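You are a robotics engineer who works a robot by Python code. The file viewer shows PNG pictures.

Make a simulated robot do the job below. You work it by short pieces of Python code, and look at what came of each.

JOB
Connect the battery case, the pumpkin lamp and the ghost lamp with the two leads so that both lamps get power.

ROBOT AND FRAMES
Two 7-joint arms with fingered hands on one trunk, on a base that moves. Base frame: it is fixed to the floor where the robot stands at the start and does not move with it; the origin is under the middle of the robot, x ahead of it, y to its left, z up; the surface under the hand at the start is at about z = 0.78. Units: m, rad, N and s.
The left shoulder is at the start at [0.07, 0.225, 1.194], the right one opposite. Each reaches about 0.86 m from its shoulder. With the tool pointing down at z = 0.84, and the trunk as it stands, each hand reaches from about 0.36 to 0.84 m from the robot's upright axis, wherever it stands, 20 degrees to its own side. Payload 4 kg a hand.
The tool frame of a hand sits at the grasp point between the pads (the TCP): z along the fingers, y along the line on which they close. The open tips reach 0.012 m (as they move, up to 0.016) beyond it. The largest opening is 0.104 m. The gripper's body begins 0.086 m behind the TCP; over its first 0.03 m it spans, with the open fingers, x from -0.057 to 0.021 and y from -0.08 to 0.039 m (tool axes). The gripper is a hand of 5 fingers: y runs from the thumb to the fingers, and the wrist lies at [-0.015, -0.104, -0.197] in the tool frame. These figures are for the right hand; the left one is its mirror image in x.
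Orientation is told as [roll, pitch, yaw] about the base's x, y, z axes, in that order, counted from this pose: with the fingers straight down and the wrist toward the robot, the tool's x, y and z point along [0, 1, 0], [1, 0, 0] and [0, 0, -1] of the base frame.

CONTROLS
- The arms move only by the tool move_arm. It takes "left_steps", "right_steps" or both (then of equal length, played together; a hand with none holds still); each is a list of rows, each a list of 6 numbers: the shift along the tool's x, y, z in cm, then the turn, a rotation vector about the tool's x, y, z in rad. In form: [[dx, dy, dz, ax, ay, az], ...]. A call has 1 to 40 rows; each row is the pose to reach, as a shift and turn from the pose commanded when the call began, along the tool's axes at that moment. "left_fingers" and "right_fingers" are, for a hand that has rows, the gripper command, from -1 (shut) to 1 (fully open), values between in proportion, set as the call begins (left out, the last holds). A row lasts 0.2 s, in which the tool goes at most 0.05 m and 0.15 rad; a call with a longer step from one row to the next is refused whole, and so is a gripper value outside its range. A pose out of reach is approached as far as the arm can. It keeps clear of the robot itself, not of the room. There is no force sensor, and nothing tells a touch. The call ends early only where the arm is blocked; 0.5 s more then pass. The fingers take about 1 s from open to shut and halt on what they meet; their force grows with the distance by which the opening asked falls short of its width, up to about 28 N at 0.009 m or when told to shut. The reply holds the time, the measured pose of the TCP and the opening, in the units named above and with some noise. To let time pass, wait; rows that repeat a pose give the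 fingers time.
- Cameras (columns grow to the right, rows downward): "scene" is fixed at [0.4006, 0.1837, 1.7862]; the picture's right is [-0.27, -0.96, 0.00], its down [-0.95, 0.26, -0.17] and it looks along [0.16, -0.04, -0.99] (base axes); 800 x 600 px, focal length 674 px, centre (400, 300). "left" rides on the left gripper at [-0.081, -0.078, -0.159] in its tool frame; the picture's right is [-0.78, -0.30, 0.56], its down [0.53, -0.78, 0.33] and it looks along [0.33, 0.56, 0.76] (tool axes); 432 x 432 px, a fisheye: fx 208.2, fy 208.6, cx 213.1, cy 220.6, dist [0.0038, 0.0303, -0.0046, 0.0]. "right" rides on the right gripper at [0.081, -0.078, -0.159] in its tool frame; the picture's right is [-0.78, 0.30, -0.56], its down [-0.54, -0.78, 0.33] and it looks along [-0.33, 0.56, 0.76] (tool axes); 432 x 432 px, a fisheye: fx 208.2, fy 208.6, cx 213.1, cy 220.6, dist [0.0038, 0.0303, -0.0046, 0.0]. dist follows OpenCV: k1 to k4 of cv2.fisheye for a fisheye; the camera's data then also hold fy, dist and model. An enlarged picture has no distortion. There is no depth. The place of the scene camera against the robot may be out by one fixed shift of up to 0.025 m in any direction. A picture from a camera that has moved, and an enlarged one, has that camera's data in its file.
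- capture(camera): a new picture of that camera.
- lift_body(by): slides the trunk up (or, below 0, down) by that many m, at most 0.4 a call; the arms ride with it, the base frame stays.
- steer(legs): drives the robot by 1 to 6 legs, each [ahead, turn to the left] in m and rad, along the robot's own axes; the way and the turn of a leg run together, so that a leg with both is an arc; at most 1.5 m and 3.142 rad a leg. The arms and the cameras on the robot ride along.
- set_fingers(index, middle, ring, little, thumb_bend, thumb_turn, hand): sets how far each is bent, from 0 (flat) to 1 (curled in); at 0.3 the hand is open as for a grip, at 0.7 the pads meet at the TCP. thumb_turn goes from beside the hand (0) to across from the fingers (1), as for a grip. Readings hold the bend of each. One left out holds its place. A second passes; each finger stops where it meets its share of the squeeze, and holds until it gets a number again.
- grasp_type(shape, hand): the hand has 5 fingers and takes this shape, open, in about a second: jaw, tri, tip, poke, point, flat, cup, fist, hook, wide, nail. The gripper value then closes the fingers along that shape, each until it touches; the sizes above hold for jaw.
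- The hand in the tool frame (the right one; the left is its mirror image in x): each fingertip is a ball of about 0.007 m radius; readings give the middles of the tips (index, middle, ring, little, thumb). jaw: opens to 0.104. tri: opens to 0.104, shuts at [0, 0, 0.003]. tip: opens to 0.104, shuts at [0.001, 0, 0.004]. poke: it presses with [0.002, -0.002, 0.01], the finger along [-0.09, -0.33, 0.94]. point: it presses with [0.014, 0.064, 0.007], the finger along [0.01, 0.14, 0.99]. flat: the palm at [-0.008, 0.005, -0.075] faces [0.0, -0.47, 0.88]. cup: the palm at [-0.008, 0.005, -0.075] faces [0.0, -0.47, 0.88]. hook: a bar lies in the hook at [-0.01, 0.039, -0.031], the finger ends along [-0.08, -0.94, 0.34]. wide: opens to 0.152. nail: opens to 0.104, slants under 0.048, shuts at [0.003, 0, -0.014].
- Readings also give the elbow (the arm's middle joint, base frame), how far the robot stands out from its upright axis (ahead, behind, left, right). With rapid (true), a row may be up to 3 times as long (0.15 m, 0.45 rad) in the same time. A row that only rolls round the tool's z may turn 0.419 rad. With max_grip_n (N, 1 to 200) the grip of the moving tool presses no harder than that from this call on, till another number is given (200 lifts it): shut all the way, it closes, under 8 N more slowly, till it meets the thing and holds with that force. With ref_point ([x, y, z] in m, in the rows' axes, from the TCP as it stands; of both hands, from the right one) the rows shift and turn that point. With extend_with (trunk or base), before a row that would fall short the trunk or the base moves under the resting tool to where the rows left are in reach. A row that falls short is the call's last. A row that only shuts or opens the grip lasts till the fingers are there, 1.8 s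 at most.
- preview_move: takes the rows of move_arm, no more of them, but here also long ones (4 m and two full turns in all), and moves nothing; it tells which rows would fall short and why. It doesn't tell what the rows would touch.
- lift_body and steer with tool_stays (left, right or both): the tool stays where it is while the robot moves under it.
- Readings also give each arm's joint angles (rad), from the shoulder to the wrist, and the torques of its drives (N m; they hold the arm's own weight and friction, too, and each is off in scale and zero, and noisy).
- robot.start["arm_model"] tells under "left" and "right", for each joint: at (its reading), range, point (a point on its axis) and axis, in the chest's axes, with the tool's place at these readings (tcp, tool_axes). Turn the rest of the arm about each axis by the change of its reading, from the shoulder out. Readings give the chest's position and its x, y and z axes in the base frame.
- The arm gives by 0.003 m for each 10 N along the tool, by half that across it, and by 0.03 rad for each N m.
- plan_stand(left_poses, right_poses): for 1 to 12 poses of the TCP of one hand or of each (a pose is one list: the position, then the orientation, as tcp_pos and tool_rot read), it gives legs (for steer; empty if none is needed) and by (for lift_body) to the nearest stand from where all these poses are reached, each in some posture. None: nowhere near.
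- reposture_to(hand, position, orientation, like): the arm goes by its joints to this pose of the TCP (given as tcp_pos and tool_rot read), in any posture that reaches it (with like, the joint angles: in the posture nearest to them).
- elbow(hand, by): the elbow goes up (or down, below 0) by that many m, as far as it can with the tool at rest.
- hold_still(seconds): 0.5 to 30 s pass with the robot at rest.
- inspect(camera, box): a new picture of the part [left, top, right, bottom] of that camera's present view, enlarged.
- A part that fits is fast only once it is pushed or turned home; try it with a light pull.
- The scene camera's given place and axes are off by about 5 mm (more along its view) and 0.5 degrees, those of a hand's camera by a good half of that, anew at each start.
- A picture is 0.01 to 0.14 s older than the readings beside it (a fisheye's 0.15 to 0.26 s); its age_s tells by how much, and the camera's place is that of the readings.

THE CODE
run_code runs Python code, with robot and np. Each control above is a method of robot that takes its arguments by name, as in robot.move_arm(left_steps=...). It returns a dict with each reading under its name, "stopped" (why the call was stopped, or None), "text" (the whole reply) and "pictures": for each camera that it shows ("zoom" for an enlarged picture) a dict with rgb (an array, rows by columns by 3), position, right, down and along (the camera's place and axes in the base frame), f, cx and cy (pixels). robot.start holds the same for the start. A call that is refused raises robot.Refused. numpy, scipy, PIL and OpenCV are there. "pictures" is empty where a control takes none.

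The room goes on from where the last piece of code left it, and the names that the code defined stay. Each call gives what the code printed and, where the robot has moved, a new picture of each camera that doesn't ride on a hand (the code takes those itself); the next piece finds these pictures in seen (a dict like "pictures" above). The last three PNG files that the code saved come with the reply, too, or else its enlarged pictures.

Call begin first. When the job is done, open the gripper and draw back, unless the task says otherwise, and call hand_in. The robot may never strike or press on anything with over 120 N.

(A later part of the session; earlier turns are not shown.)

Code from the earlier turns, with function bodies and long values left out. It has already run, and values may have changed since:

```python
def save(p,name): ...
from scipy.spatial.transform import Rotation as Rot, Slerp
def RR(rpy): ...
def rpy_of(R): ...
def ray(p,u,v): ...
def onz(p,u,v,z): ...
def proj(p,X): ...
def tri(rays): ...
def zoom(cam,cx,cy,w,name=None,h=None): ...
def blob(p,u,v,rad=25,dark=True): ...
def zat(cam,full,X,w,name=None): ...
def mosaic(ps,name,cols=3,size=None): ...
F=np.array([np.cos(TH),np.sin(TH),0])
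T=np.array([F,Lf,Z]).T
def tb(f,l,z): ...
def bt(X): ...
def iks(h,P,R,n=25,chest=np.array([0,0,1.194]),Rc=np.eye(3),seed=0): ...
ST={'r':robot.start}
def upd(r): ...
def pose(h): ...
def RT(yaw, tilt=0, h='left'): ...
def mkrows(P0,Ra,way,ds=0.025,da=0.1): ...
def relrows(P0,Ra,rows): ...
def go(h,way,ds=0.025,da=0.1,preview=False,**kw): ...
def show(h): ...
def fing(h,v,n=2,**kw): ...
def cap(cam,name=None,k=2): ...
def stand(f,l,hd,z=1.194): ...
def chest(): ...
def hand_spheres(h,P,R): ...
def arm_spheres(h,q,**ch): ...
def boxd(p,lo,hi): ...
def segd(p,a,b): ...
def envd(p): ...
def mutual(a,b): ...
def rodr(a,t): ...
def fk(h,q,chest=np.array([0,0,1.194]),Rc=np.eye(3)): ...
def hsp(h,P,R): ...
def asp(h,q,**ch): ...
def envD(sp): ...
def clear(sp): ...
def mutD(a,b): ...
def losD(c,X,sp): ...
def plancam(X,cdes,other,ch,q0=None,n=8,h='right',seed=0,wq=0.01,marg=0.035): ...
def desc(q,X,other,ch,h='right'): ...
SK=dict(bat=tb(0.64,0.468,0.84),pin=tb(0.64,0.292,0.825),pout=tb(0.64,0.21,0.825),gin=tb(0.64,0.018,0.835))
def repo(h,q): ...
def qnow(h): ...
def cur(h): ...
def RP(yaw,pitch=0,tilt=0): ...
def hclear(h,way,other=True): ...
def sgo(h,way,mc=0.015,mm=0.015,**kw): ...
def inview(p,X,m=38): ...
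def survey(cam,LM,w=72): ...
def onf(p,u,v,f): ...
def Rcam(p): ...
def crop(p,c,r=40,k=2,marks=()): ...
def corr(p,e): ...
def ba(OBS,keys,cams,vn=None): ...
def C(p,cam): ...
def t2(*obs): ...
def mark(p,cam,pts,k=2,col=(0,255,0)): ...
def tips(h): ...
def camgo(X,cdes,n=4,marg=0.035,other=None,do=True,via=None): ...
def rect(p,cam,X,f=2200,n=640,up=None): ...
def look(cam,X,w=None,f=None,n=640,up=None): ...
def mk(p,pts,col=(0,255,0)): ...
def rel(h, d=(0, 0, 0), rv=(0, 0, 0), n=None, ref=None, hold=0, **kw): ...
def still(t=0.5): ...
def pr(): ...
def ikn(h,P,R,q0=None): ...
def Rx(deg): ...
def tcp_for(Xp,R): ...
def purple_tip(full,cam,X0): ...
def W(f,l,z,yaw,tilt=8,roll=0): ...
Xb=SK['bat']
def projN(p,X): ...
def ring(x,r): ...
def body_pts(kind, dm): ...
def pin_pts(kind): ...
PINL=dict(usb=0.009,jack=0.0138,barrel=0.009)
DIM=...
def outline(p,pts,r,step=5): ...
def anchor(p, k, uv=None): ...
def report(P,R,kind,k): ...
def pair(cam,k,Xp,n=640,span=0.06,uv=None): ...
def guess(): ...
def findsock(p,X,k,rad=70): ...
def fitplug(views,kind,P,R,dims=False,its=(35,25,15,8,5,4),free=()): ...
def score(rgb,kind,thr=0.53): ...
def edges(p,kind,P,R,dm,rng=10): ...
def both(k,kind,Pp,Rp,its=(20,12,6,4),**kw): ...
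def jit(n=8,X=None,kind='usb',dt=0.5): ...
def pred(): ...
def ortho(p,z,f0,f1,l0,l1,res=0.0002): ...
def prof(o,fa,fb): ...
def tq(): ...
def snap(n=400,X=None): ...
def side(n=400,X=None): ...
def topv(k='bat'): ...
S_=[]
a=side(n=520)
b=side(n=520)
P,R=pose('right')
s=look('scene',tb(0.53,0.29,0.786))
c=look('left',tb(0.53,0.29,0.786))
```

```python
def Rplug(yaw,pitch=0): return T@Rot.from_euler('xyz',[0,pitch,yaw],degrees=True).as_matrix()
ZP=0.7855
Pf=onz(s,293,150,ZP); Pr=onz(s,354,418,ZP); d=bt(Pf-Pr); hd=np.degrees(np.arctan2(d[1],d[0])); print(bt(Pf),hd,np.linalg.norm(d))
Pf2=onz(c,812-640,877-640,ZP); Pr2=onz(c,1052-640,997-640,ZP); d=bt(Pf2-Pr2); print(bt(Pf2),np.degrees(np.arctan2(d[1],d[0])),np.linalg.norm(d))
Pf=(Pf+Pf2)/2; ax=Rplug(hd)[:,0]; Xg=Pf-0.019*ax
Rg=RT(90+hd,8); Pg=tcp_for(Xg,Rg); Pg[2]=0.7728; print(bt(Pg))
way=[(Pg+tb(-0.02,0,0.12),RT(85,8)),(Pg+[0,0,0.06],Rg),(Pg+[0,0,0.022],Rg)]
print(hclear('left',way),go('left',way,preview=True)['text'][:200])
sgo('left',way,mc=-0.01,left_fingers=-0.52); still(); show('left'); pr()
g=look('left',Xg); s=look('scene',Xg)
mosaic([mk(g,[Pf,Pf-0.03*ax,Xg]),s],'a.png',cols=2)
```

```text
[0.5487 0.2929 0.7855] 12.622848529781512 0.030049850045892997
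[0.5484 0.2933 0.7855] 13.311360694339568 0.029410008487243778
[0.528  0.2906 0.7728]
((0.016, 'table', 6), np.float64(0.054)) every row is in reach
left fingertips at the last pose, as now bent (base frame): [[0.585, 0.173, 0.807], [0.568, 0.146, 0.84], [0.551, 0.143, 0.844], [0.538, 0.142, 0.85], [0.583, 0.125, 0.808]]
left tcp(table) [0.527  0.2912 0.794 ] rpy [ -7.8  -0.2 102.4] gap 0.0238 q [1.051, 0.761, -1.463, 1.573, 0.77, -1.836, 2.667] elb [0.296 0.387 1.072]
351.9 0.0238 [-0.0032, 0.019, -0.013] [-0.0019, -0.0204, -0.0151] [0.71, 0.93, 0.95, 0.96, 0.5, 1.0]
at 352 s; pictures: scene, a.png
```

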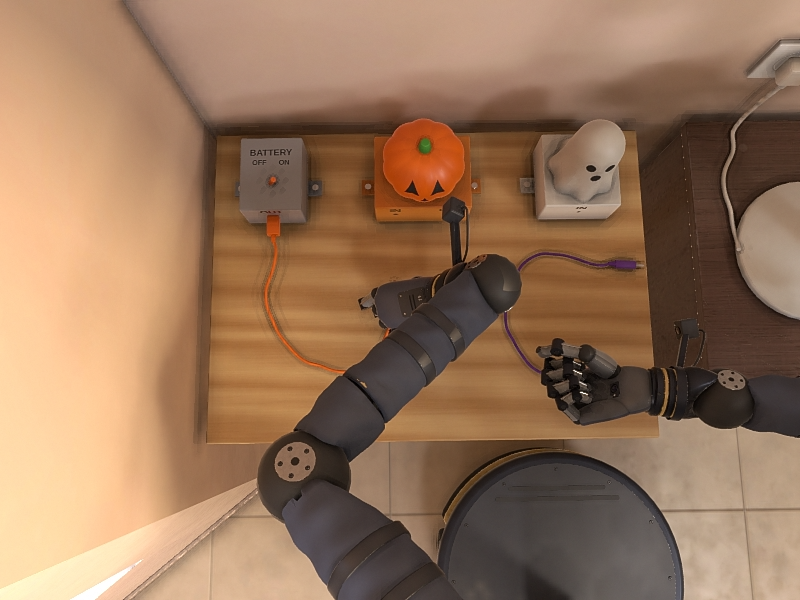

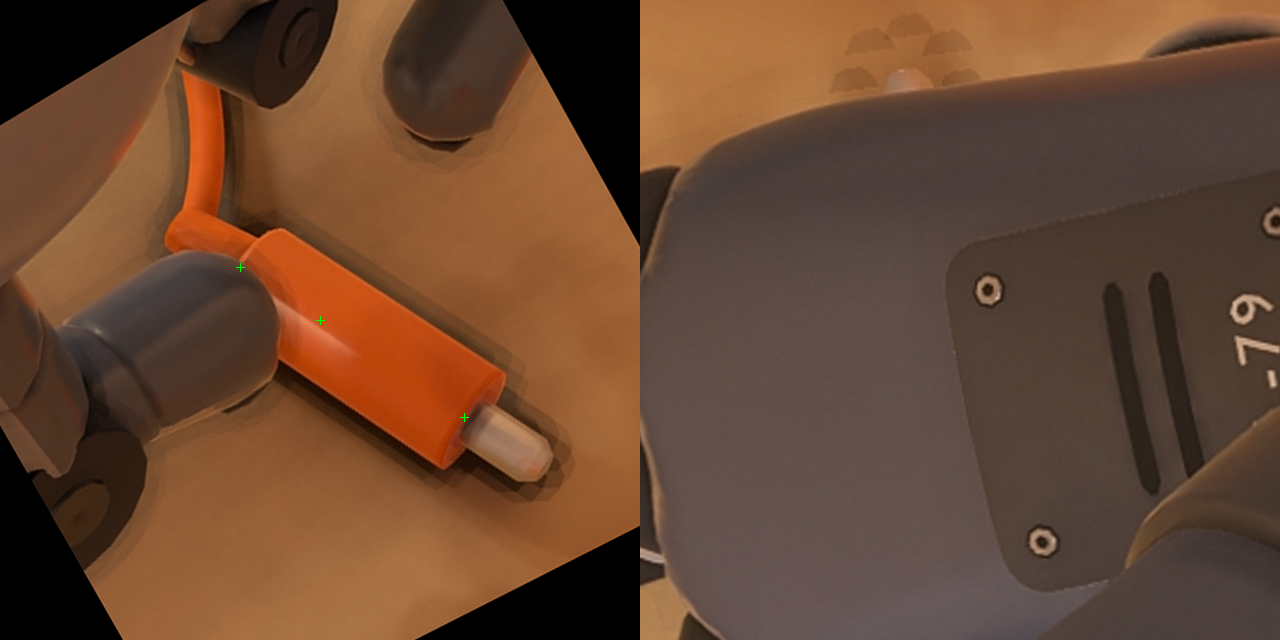

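```python
def land(d=(0,0),z=0.7728):
    P=pose('left')[0]; rel('left',(d[0],d[1],z+0.004-P[2]),n=4); still(); t0=np.array(tq()); z0=pose('left')[0][2]
    rel('left',(0,0,-0.004+0.5*(z+0.004-z0)),n=3); still(); print('z',z0,pose('left')[0][2],'dq',(np.array(tq())-t0).round(2))
land((0.0015,0)); show('left')
a=look('left',Xg,n=520); a2=look('right',Xg,n=520)
fing('left',-1,n=1,max_grip_n=5); still(1); pr(); b=look('left',Xg,n=520); b2=look('right',Xg,n=520)
rel('left',(0,0,0.016),n=2); still(1.0); pr()
fing('left',-1,n=2,max_grip_n=12); still(1); pr()
X2=Xg+[0,0,0.014]
mosaic([a,b,look('left',X2,n=520),a2,b2,look('right',X2,n=520)],'a.png',cols=3)
```

```text
z 0.7774 0.7734 dq [ 0.12 -0.03  0.23 -0.24  0.09  0.22 -0.06]
left tcp(table) [0.5282 0.2919 0.7734] rpy [ -7.8  -0.2 102.4] gap 0.0238 q [1.038, 0.74, -1.496, 1.52, 0.763, -1.784, 2.674] elb [0.295 0.384 1.068]
356.7 0.0073 [-0.0041, 0.0093, -0.0136] [-0.0022, -0.0124, -0.0147] [0.75, 0.98, 1.0, 1.0, 0.5, 1.0]
358.6 0.0069 [-0.0041, 0.0093, -0.0136] [-0.0022, -0.0124, -0.0147] [0.75, 1.0, 1.0, 1.0, 0.5, 1.0]
360.4 0.0052 [-0.0041, 0.0093, -0.0136] [-0.0024, -0.0128, -0.0163] [0.75, 1.0, 1.0, 1.0, 0.5, 1.0]
at 360 s; pictures: scene, a.png
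```

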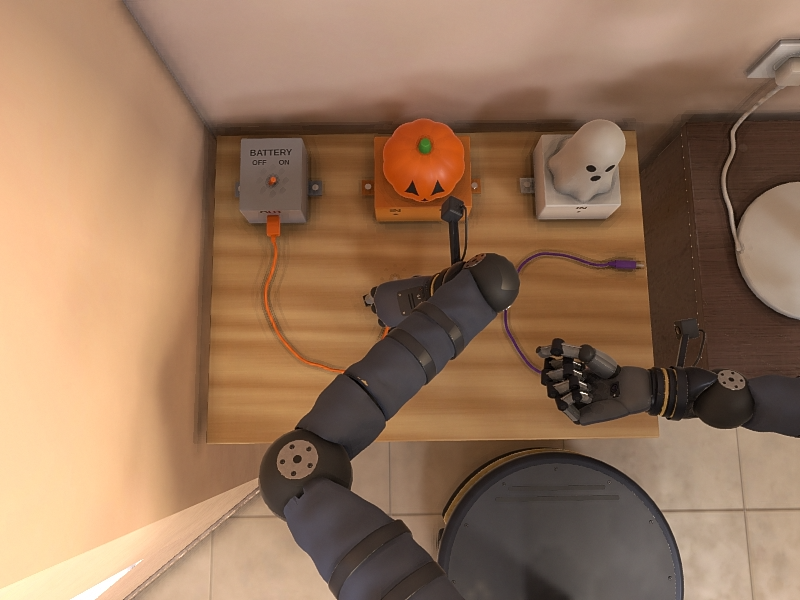

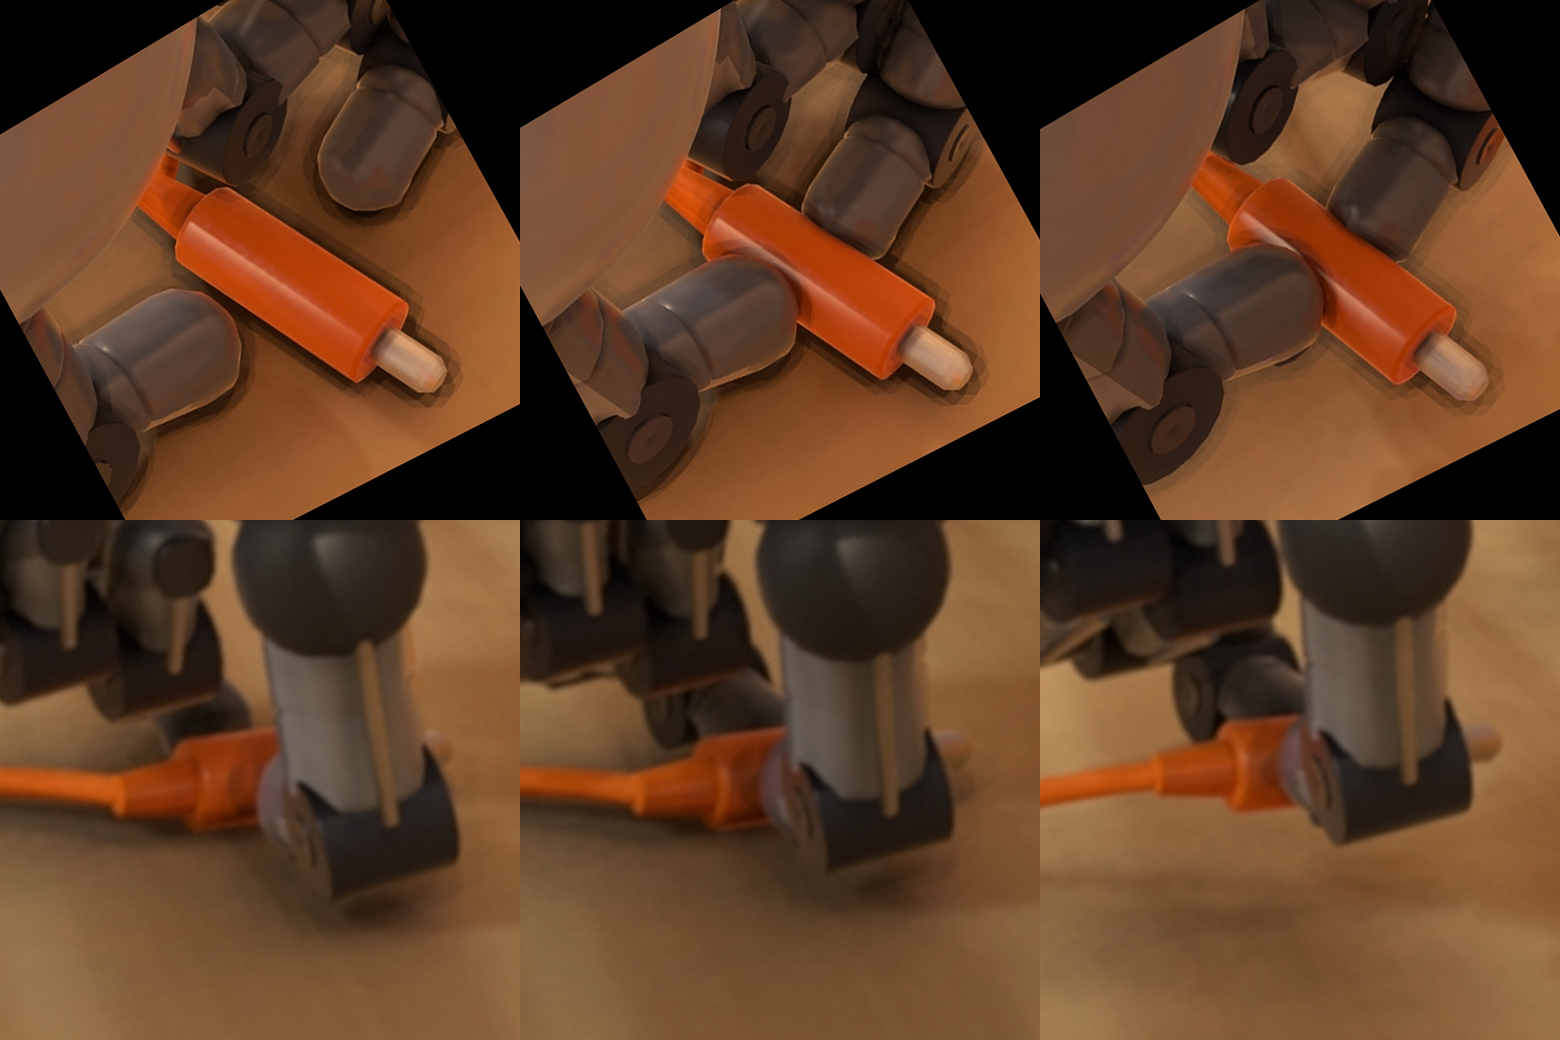

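```python
fing('left',-1,n=2,max_grip_n=15)
sgo('left',[W(0.535,0.29,0.82,100),W(0.555,0.2913,0.82,91)],ds=0.008,da=0.05,mc=-0.02); still(); show('left'); pr()
Xi=SK['pin']
oth=np.r_[cur('left'),hsp('left',pose('left')[0]+0.04*F,pose('left')[1]),hsp('left',pose('left')[0]+0.075*F,pose('left')[1])]
P,R=camgo(Xi-0.03*F,Xi+tb(-0.085,-0.24,0.035),other=oth,marg=0.025,do=False,n=6)
print(go('right',[(P,R)],preview=True)['text'][:200])
```

```text
left tcp(table) [0.5534 0.2932 0.806 ] rpy [-8.  -0.2 91.1] gap 0.0046 q [1.1, 0.784, -1.496, 1.578, 0.716, -1.738, 2.484] elb [0.296 0.392 1.082]
363.4 0.0046 [-0.0053, 0.0078, -0.0128] [-0.0042, -0.0138, -0.016] [0.75, 1.0, 1.0, 1.0, 0.5, 1.0]
0.0062   q [ 0.84  0.03 -1.53  1.03 -0.21  0.61 -2.09] cam [0.56  0.04  0.858] tcp [0.47 0.21 0.89] wr [ 0.47 -0.01  0.86] elb [ 0.32 -0.26  0.98] v [-0.43 -0.44  0.79] (0.024, 'table', 5) mut 0.024 los -0.001
((0.024, 'table', 5), np.float64(0.024))
every row is in reach
right fingertips at the last pose, as now bent (base frame): [[0.5, 0.033, 0.859], [0.485, 0.035, 0.862], [0.469, 0.032, 0.86], [0.456, 0.031, 0.859], [0.522, 0.075, 0.862]]
at 363 s; pictures: scene
```

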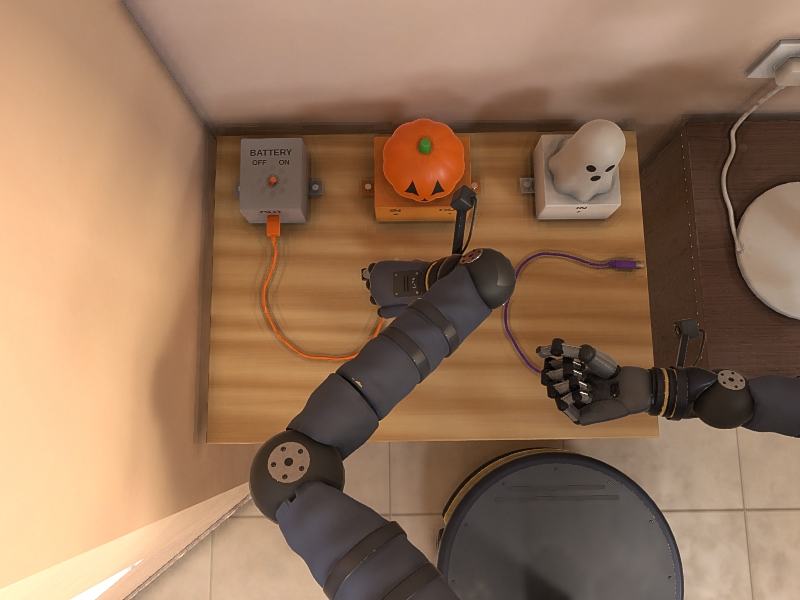

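```python
sgo('right',[(P+tb(-0.01,-0.04,0.025),R),(P+tb(0,-0.005,0.008),R)],ds=0.02); still(); show('right'); print(clear(cur('right')),mutD(cur('right'),cur('left')).min())
Pp,Rp=guess(); Pp=Pp-[0,0,0.001]
Pp,Rp,ims,vr,vl,sr,sl=both('pin','barrel',Pp,Rp,its=(35,25,15,8,5,4),dims=True)
mosaic(ims+[mk(sr,[Xi]),mk(sl,[Xi])],'a.png',cols=2)
```

```text
right tcp(table) [0.4674 0.2033 0.8967] rpy [-177.1   55.    96.8] gap 0.096 q [0.843, 0.051, -1.506, 1.072, -0.25, 0.597, -2.056] elb [ 0.322 -0.274  0.976]
(0.025, 'fanb', 18) 0.020924775051918476
right anchor mm 4.01 area 0.93
left anchor mm 0.83 area 1.0
n [54, 109] dims [0.0295 0.0114 0.012  0.0003] sd mm [0.05 0.17 0.14] deg [0.1 0.5 0.6] off [[0.0, 0.0], [-0.0, -0.0]]
tip - socket (f,l,z) mm [-65.54   0.11  -2.34] roll,pitch(down+),yaw [0.2 2.9 1.8]
at 366 s; pictures: scene, a.png
```

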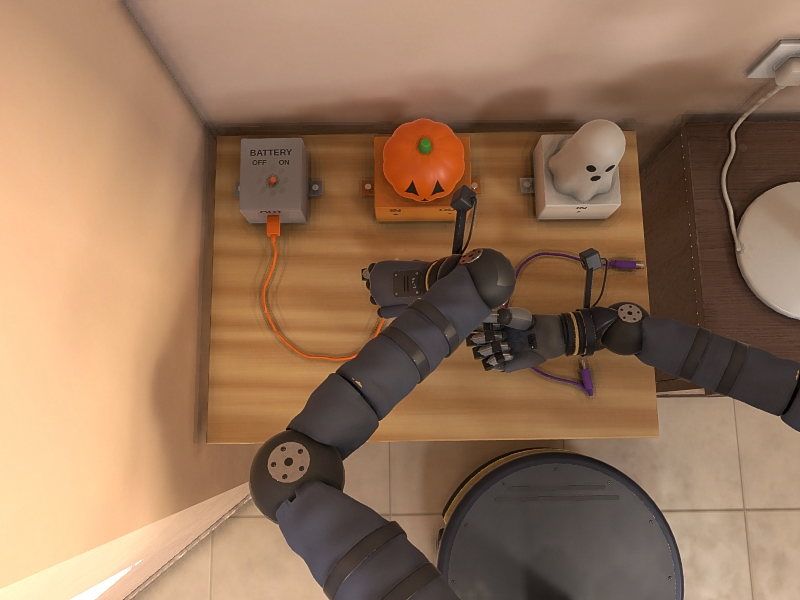

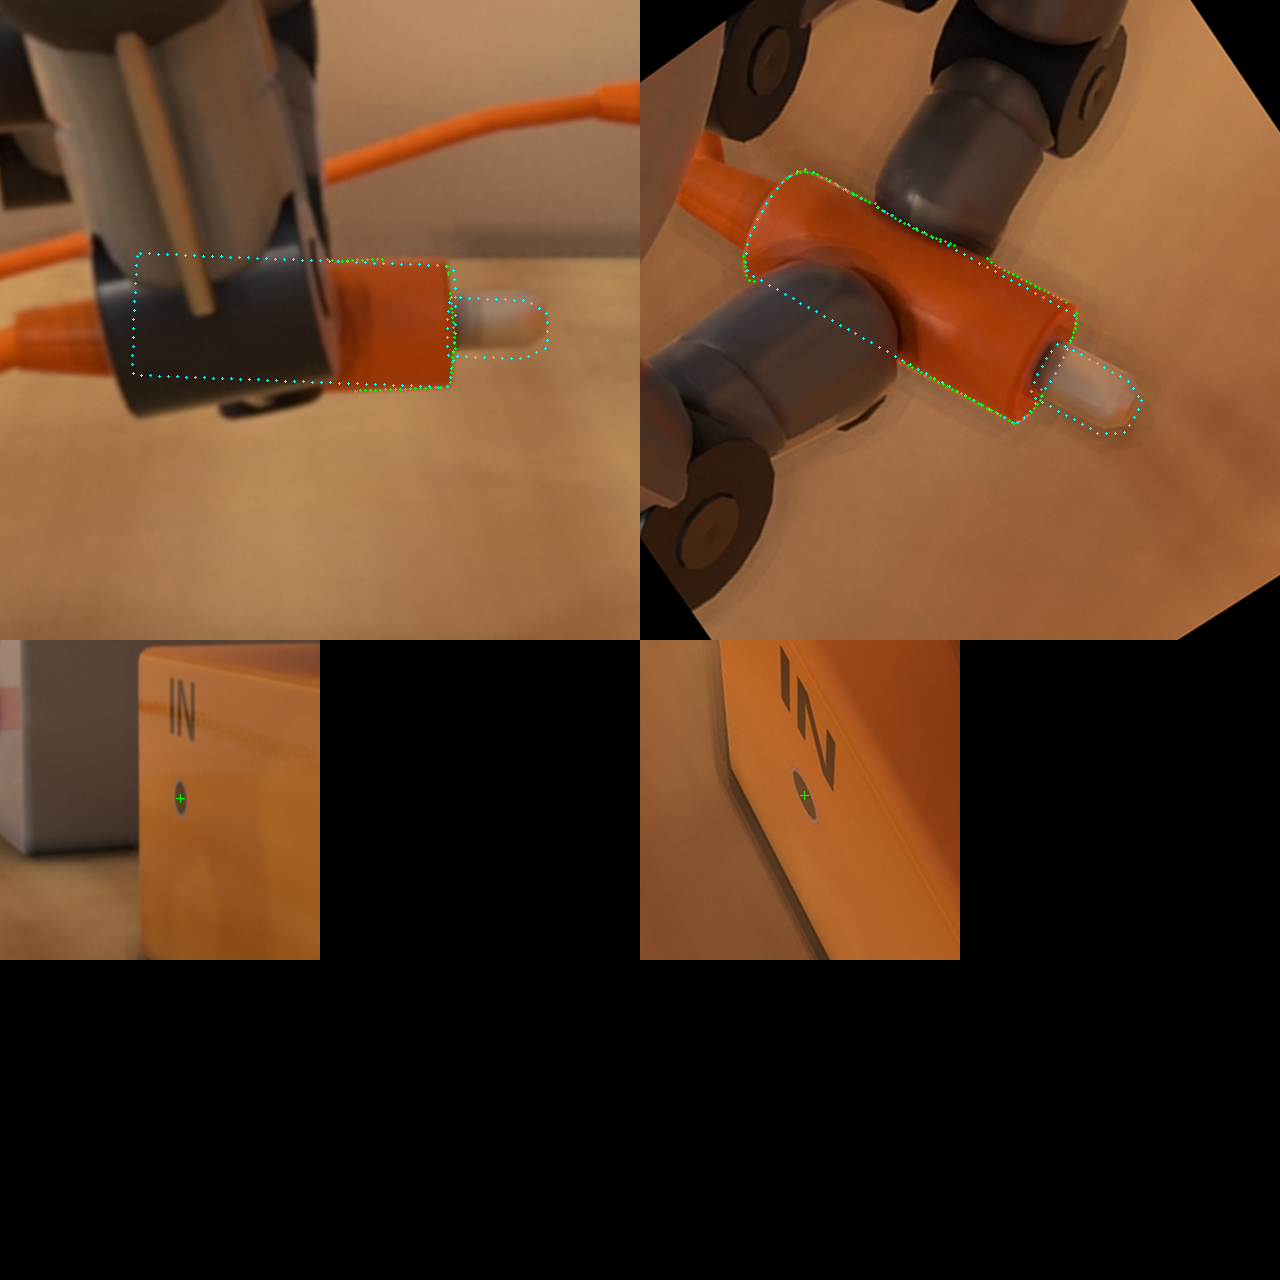

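```python
def axis2(vr,ar,br,vl,al,bl,kind,k):
    # a*: point at the pin tip, b*: point far back on the axis
    o1,d1=ray(vr,*ar); n1=np.cross(d1,ray(vr,*br)[1]); o2,d2=ray(vl,*al); n2=np.cross(d2,ray(vl,*bl)[1])
    ax=np.cross(n1,n2); ax/=np.linalg.norm(ax); ax*=np.sign(ax@F)
    tip=o1+d1*((o2-o1)@n2)/(d1@n2); tip2=o2+d2*((o1-o2)@n1)/(d2@n1); print('along mismatch mm',round(1000*(tip-tip2)@ax,2)); tip=(tip+tip2)/2
    a=bt(ax); R=Rplug(np.degrees(np.arctan2(a[1],a[0])),-np.degrees(np.arcsin(a[2]))); P=tip-ax*PINL[kind]; report(P,R,kind,k); return P,R
Pp,Rp=axis2(vr,(546,319),(17,340),vl,(493,407),(137,225),'barrel','pin')
DIM['barrel']=np.array([0.0295,0.0118,0.012,0.0003]); DIM['jack']=DIM['barrel'].copy()
P2,R2,dm,ims=fitplug([vr,vl],'barrel',Pp,Rp,its=(8,5,4)); report(P2,R2,'barrel','pin')
mosaic(ims,'a.png',cols=2,size=800)
```

```text
along mismatch mm 0.2
tip - socket (f,l,z) mm [-65.58   0.56  -1.35] roll,pitch(down+),yaw [-0.  -1.8  1.5]
n [61, 104] dims [0.0295 0.0118 0.012  0.0003] sd mm [0.05 0.08 0.08] deg [0.1 0.1 0.1] off [[-0.0, -0.0], [0.0, 0.0]]
tip - socket (f,l,z) mm [-65.76   0.4   -1.02] roll,pitch(down+),yaw [ 0.  -2.8  1.5]
at 366 s; pictures: a.png
```

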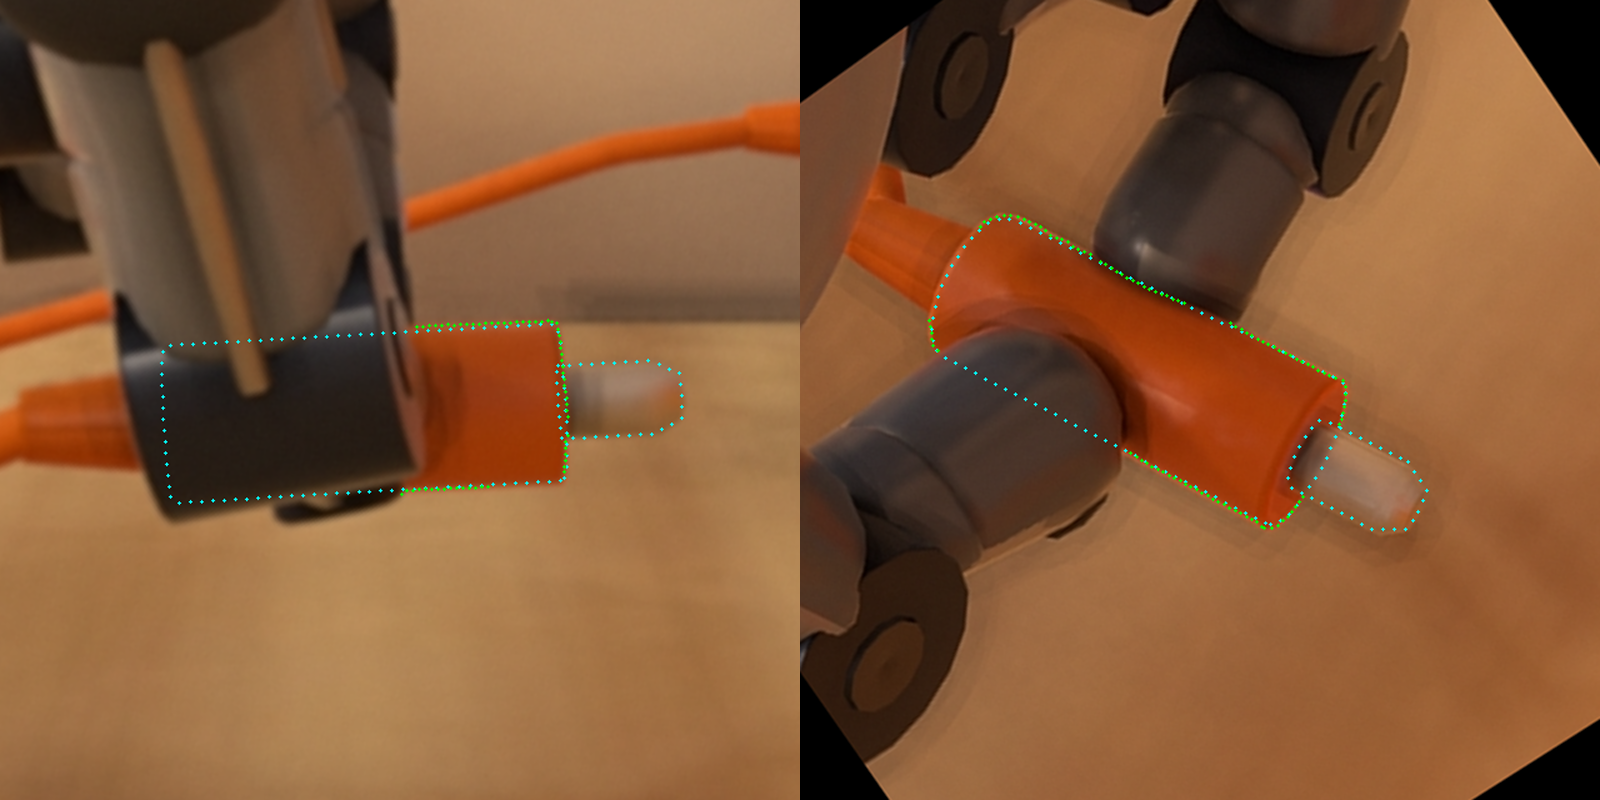

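```python
tip=Pp+Rp[:,0]*0.009
rel('left',(0,-0.0005,0.0012),rv=np.radians([0,2.2,-1.5]),ref=tip,n=2); still(1)
Pp,Rp=tip+tb(-0.009,-0.0005,0.0012),T.copy()
Pp,Rp,ims,vr,vl,sr,sl=both('pin','barrel',Pp,Rp,its=(8,5,4)); show('left')
e=bt(Pp+Rp[:,0]*0.009-Xi)
ims0=ims
rel('left',(-e[0]-0.004,-e[1],-e[2]),n=9); still(1); show('left'); print(tq(),mutD(cur('right'),cur('left')).min())
vr,sr=pair('right','pin',Xi-0.018*F); vr['thr']=0.63
z=look('right',Xi-0.004*F,n=640,f=6000)
mosaic(ims0+[mk(vr,[Xi,Xi-0.004*F,Xi-0.053*F]),z],'a.png',cols=2)
```

```text
right anchor mm 3.85 area 0.93
left anchor mm 1.53 area 0.93
n [61, 84] dims [0.0295 0.0118 0.012  0.0003] sd mm [0.05 0.08 0.07] deg [0.1 0.2 0.2] off [[0.1, 0.0], [-0.1, -0.1]]
tip - socket (f,l,z) mm [-66.39  -0.37  -1.36] roll,pitch(down+),yaw [-0.   1.9 -1.1]
left tcp(table) [0.5534 0.2942 0.8081] rpy [-5.8 -0.1 89.8] gap 0.0047 q [1.11, 0.778, -1.496, 1.562, 0.737, -1.744, 2.431] elb [0.297 0.393 1.083]
left tcp(table) [0.6157 0.2932 0.809 ] rpy [-5.8 -0.1 89.8] gap 0.0046 q [1.169, 0.632, -1.499, 1.262, 0.747, -1.662, 2.299] elb [0.332 0.356 1.086]
[17.11, 0.18, 4.81, 0.42, -0.38, -0.48, 0.02] 0.069497458127493
right anchor mm 3.82 area 1.05
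at 372 s; pictures: scene, a.png
```

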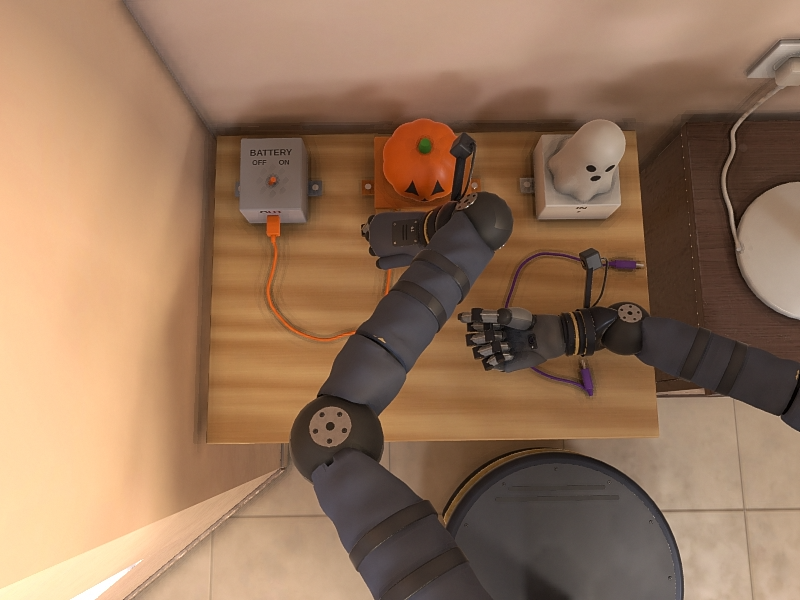

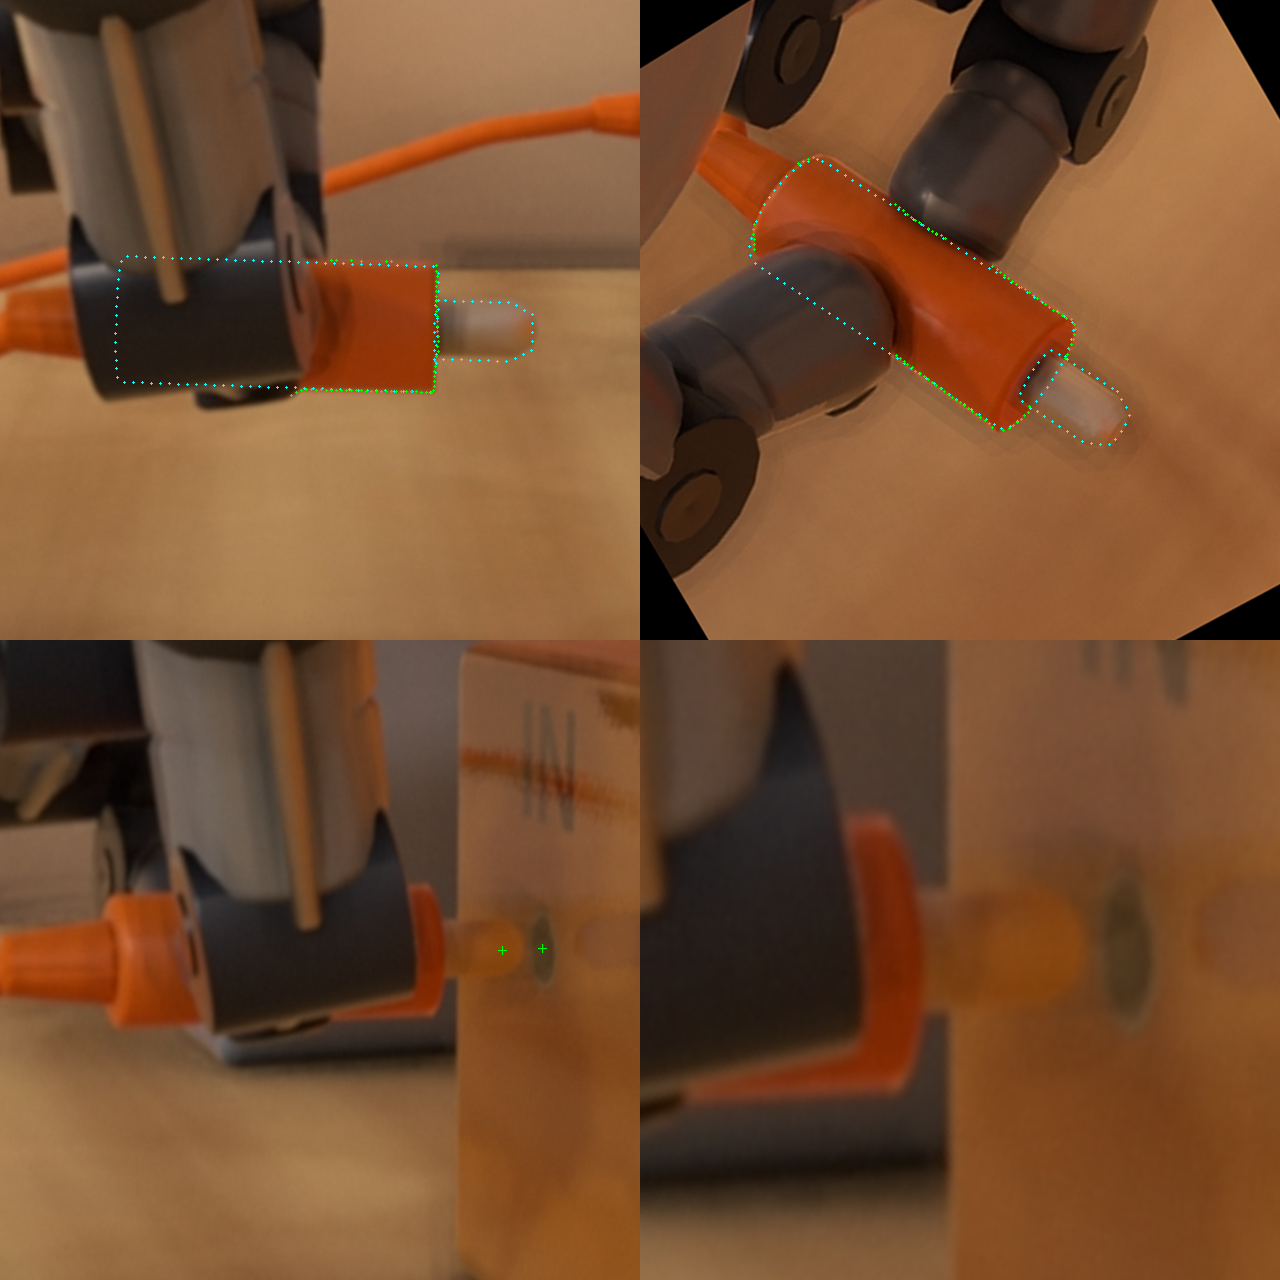

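```python
def side(n=400,X=None,sc=7.0): 
    X=Xs if X is None else X
    return look('right',X,n=n,f=np.linalg.norm(X-cap('right')['position'])*n/(0.07))
Xs=Xi-0.02*F
S_=[]; t0=np.array(tq())
for d in (0.003,0.002,0.002,0.002):
    rel('left',(d,0,0),n=3); still(); print(bt(pose('left')[0]),(np.array(tq())-t0).round(2)); S_.append(side(n=480))
    if tq()[5]-t0[5]>1.3: break
mosaic(S_,'a.png',cols=4)
```

```text
[0.6184 0.2933 0.8075] [ 0.27  0.41  0.02  0.08 -0.02  0.    0.03]
[0.6195 0.2934 0.8086] [ 0.52  0.08  0.38 -0.2   0.    0.09  0.01]
[0.6204 0.2953 0.8093] [ 1.23  0.    0.52 -0.06 -0.18  0.5   0.11]
[0.6219 0.2944 0.8091] [ 1.82 -0.35  0.59  0.14 -0.28  1.09  0.11]
at 377 s; pictures: scene, a.png
```

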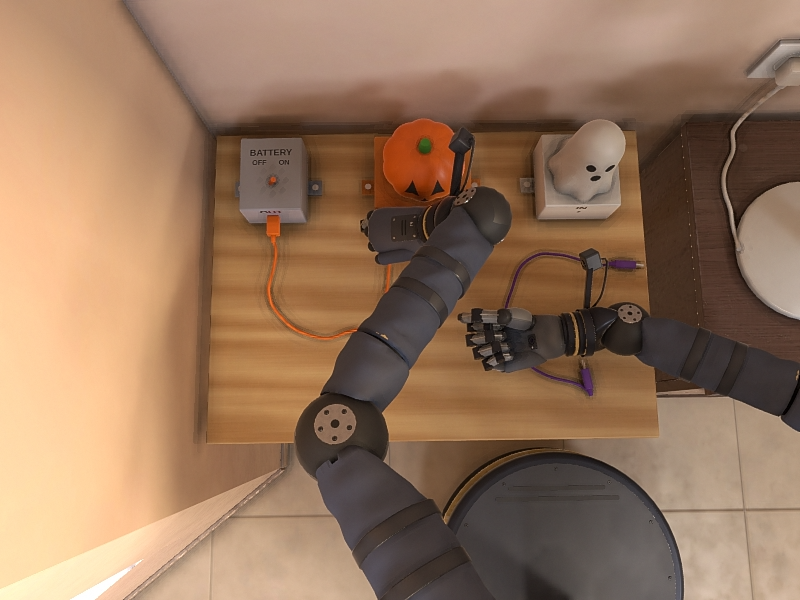

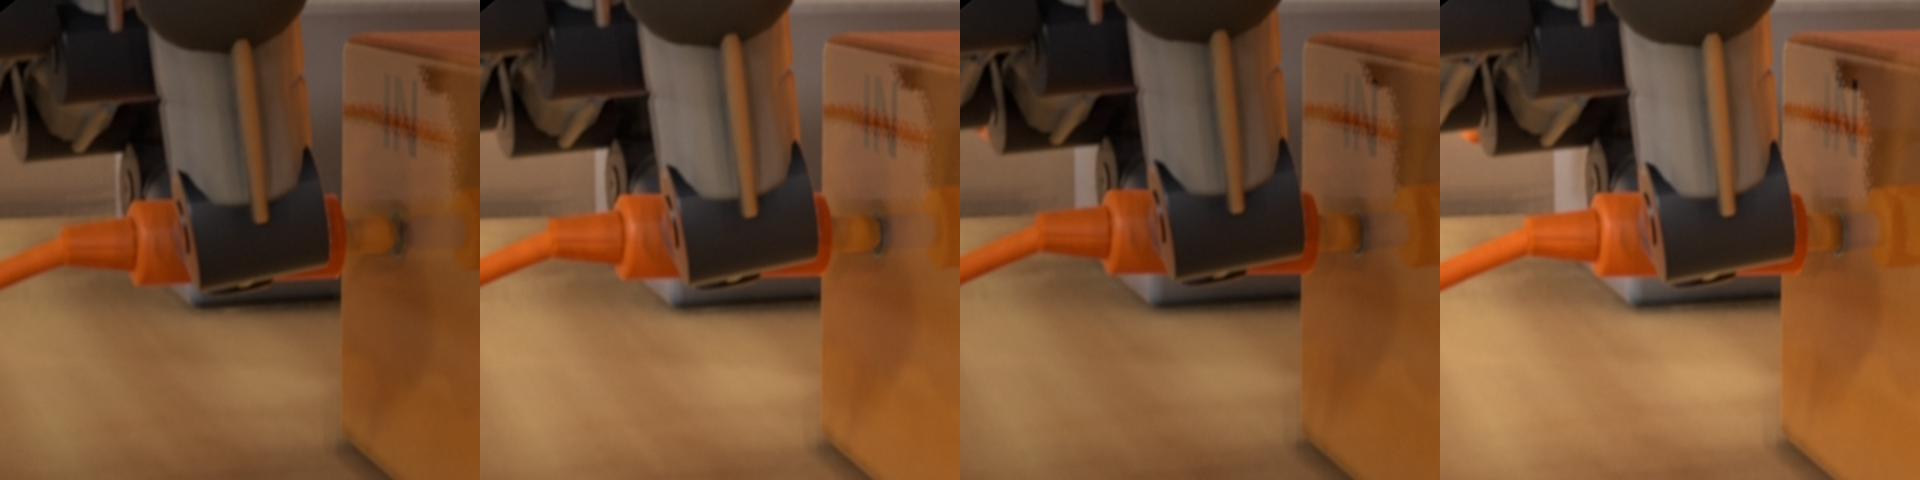

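```python
S_=[]; pk=0
fing('left',-1,n=2,max_grip_n=18)
for i in range(4):
    rel('left',(0.002,0,-0.0004 if i<2 else 0),n=3); still(); dq=np.array(tq())-t0; print(bt(pose('left')[0]),dq.round(2),ST['r']['left_finger_gap']); S_.append(side(n=480))
    if dq[5]>3.2 or dq[5]<pk-0.1: break
    pk=max(pk,dq[5])
mosaic(S_,'a.png',cols=4)
```

```text
[0.6229 0.2944 0.8076] [ 2.41 -0.94  0.58  0.24 -0.42  1.37  0.14] 0.005
[0.6255 0.2948 0.8088] [ 2.96 -1.48  1.05 -0.31 -0.56  1.69  0.2 ] 0.005
[0.6268 0.2956 0.8081] [ 4.08 -1.85  1.27  0.33 -0.75  2.26  0.24] 0.005
[0.6286 0.2938 0.8077] [ 3.39 -1.99  1.16  0.01 -0.52  1.86  0.19] 0.005
at 383 s; pictures: scene, a.png
```

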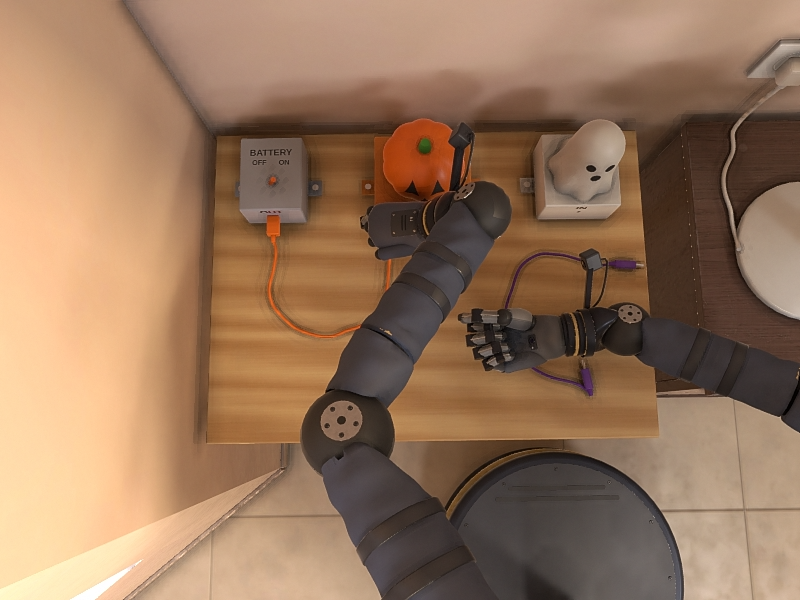

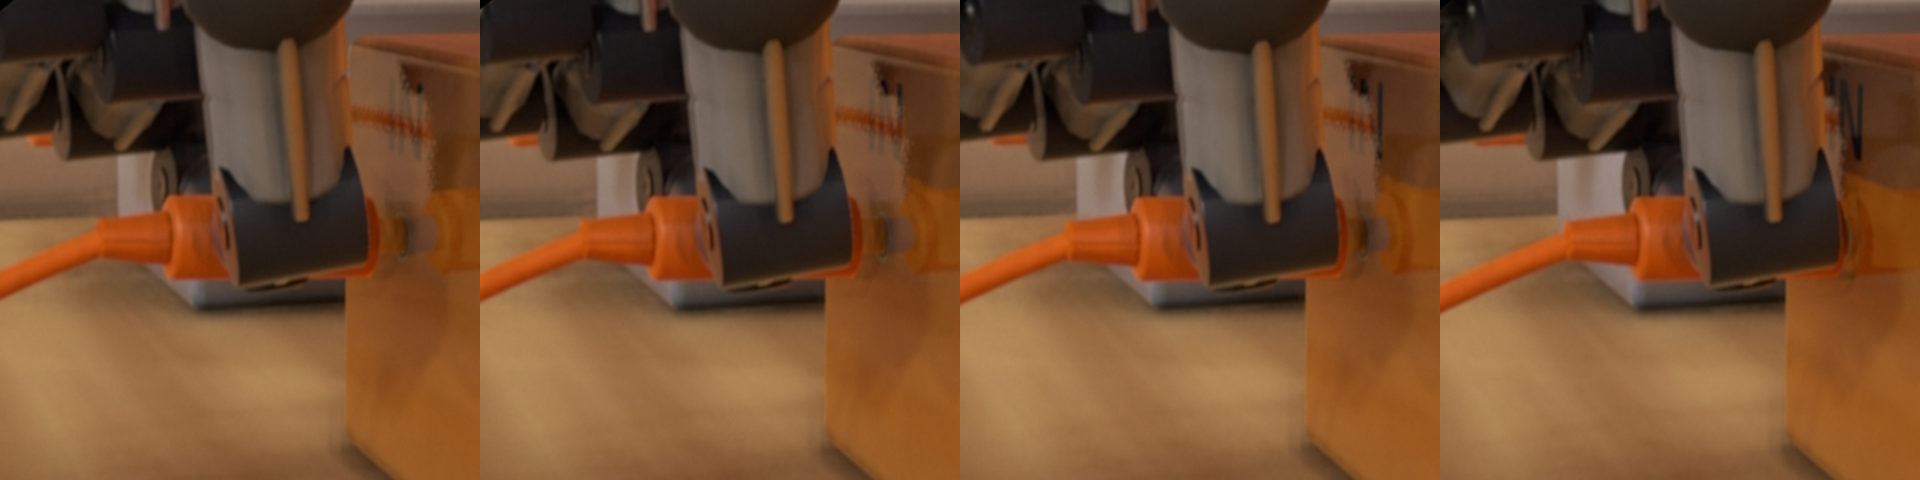

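```python
def seat(t0,push=0.002):
    S_=[]
    rel('left',(push,0,0),n=2); still(); print((np.array(tq())-t0).round(2)); S_.append(side(n=480))
    rel('left',(-0.005,0,0),n=3); still(); print((np.array(tq())-t0).round(2))
    for k in range(6):
        if tq()[5]-t0[5]<-0.45: break
        rel('left',(-0.001,0,0),n=2); still(); print((np.array(tq())-t0).round(2))
    S_.append(side(n=480))
    rel('left',(0.002,0,0),n=2); still(); print((np.array(tq())-t0).round(2)); show('left')
    return S_
S_=seat(t0)
fing('left',-0.5,n=5); still(); S_.append(side(n=480))
rel('left',(-0.008,0,0.02),n=4); rel('left',(-0.03,0,0.03),n=4); still(); S_.append(side(n=480))
mosaic(S_,'a.png',cols=4)
```

```text
[ 3.09 -2.45  1.1   0.27 -0.48  2.04  0.14]
[ 0.35 -1.27 -0.07  0.22  0.21  0.03 -0.09]
[-0.48 -0.32 -0.82  0.09  0.3  -0.43 -0.07]
[-1.75  0.03 -0.97 -0.28  0.48 -0.96 -0.12]
[-0.48  0.76 -0.35 -0.04  0.1  -0.18  0.02]
left tcp(table) [0.6284 0.2929 0.8083] rpy [-5.8 -0.1 89.9] gap 0.005 q [1.173, 0.597, -1.487, 1.189, 0.74, -1.641, 2.265] elb [0.338 0.343 1.084]
at 394 s; pictures: scene, a.png
```

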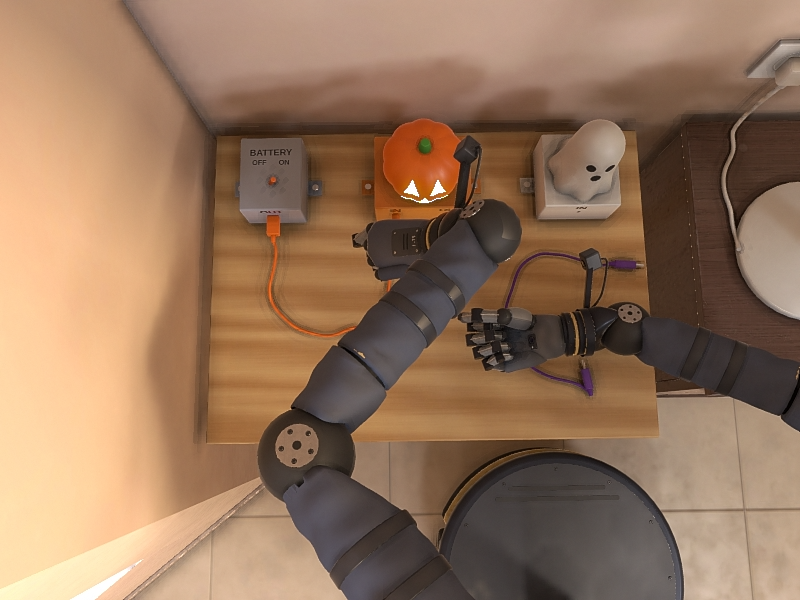

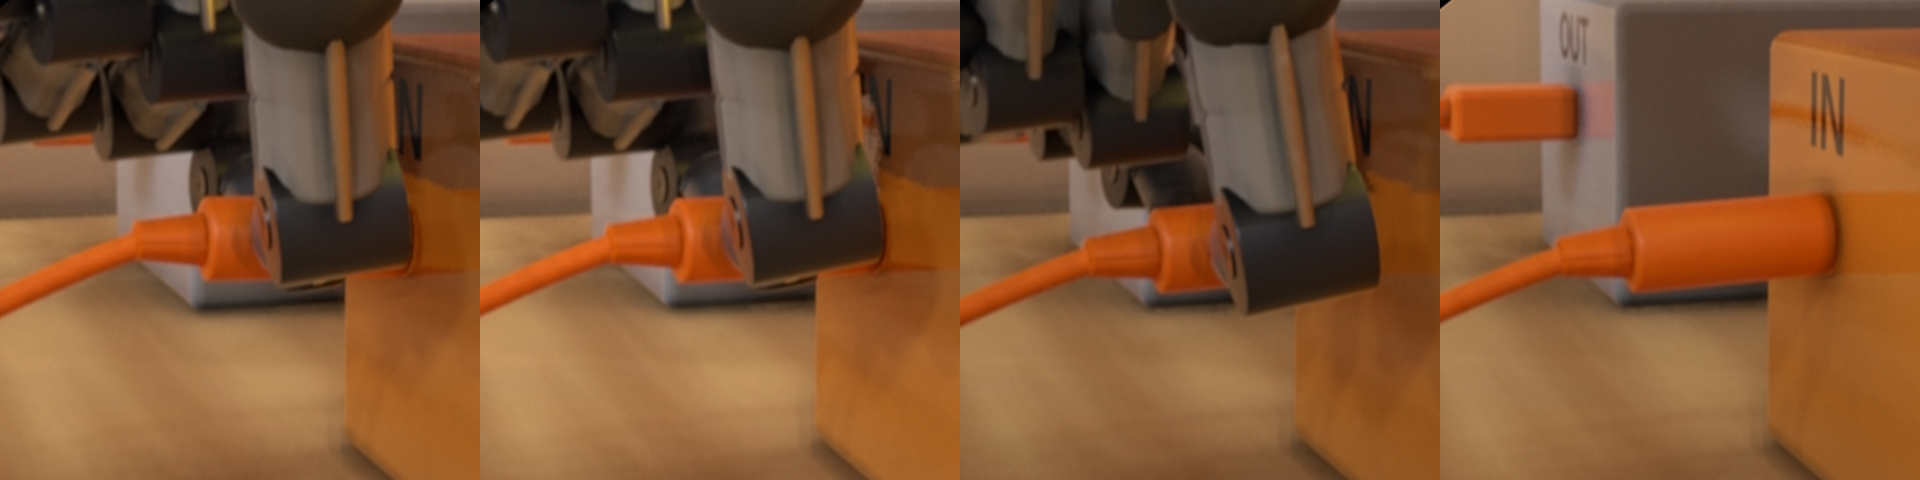

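```python
P,R=pose('right'); sgo('right',[(P+tb(-0.06,-0.10,0.04),R)]); show('right')
sgo('left',[(tb(0.54,0.30,0.92),RT(45,8))]); show('left')
Xg=tb(0.578,-0.05,ZP); Rg=RT(0,8); Pg=tcp_for(Xg,Rg)
q1=ikn('left',Pg,Rg,np.array([0.974,0.326,-1.532,1.442,0.391,-1.044,1.449]))
oth=np.r_[asp('left',q1,**chest())[0],hsp('left',tb(0.5,-0.03,0.95),Rg)]
P,R=camgo(tb(0.55,0.02,0.81),tb(0.25,-0.22,0.89),other=oth,marg=0.05,do=False,n=6)
print(go('right',[(P,R)],preview=True)['text'][:200])
s=look('scene',tb(0.578,-0.055,ZP)); save(s,'a.png')
```

```text
right tcp(table) [0.4048 0.1025 0.9385] rpy [-177.    55.2   96.8] gap 0.096 q [0.843, 0.454, -1.545, 1.66, -0.255, 0.408, -2.021] elb [ 0.303 -0.403  0.99 ]
left tcp(table) [0.5394 0.3006 0.9207] rpy [-8.3 -0.5 44.7] gap 0.0262 q [1.299, 1.178, -1.503, 2.012, 0.726, -1.391, 1.77] elb [0.214 0.471 1.153]
0.0041   q [ 0.8   1.09 -1.61  2.22  0.79  0.37 -0.81] cam [ 0.251 -0.22   0.889] tcp [ 0.38 -0.08  0.93] wr [ 0.3  -0.28  0.96] elb [ 0.2  -0.56  1.07] v [-0.38  0.42  0.82] (0.059, 'guard', 2) mut 0.068 los 0.016
((-0.034, 'cab', 0), np.float64(0.182))
every row is in reach
right fingertips at the last pose, as now bent (base frame): [[0.297, -0.198, 0.946], [0.306, -0.205, 0.956], [0.311, -0.215, 0.969], [0.315, -0.223, 0.979], [0.315, -0.156, 0.93
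at 397 s; pictures: scene, a.png
```

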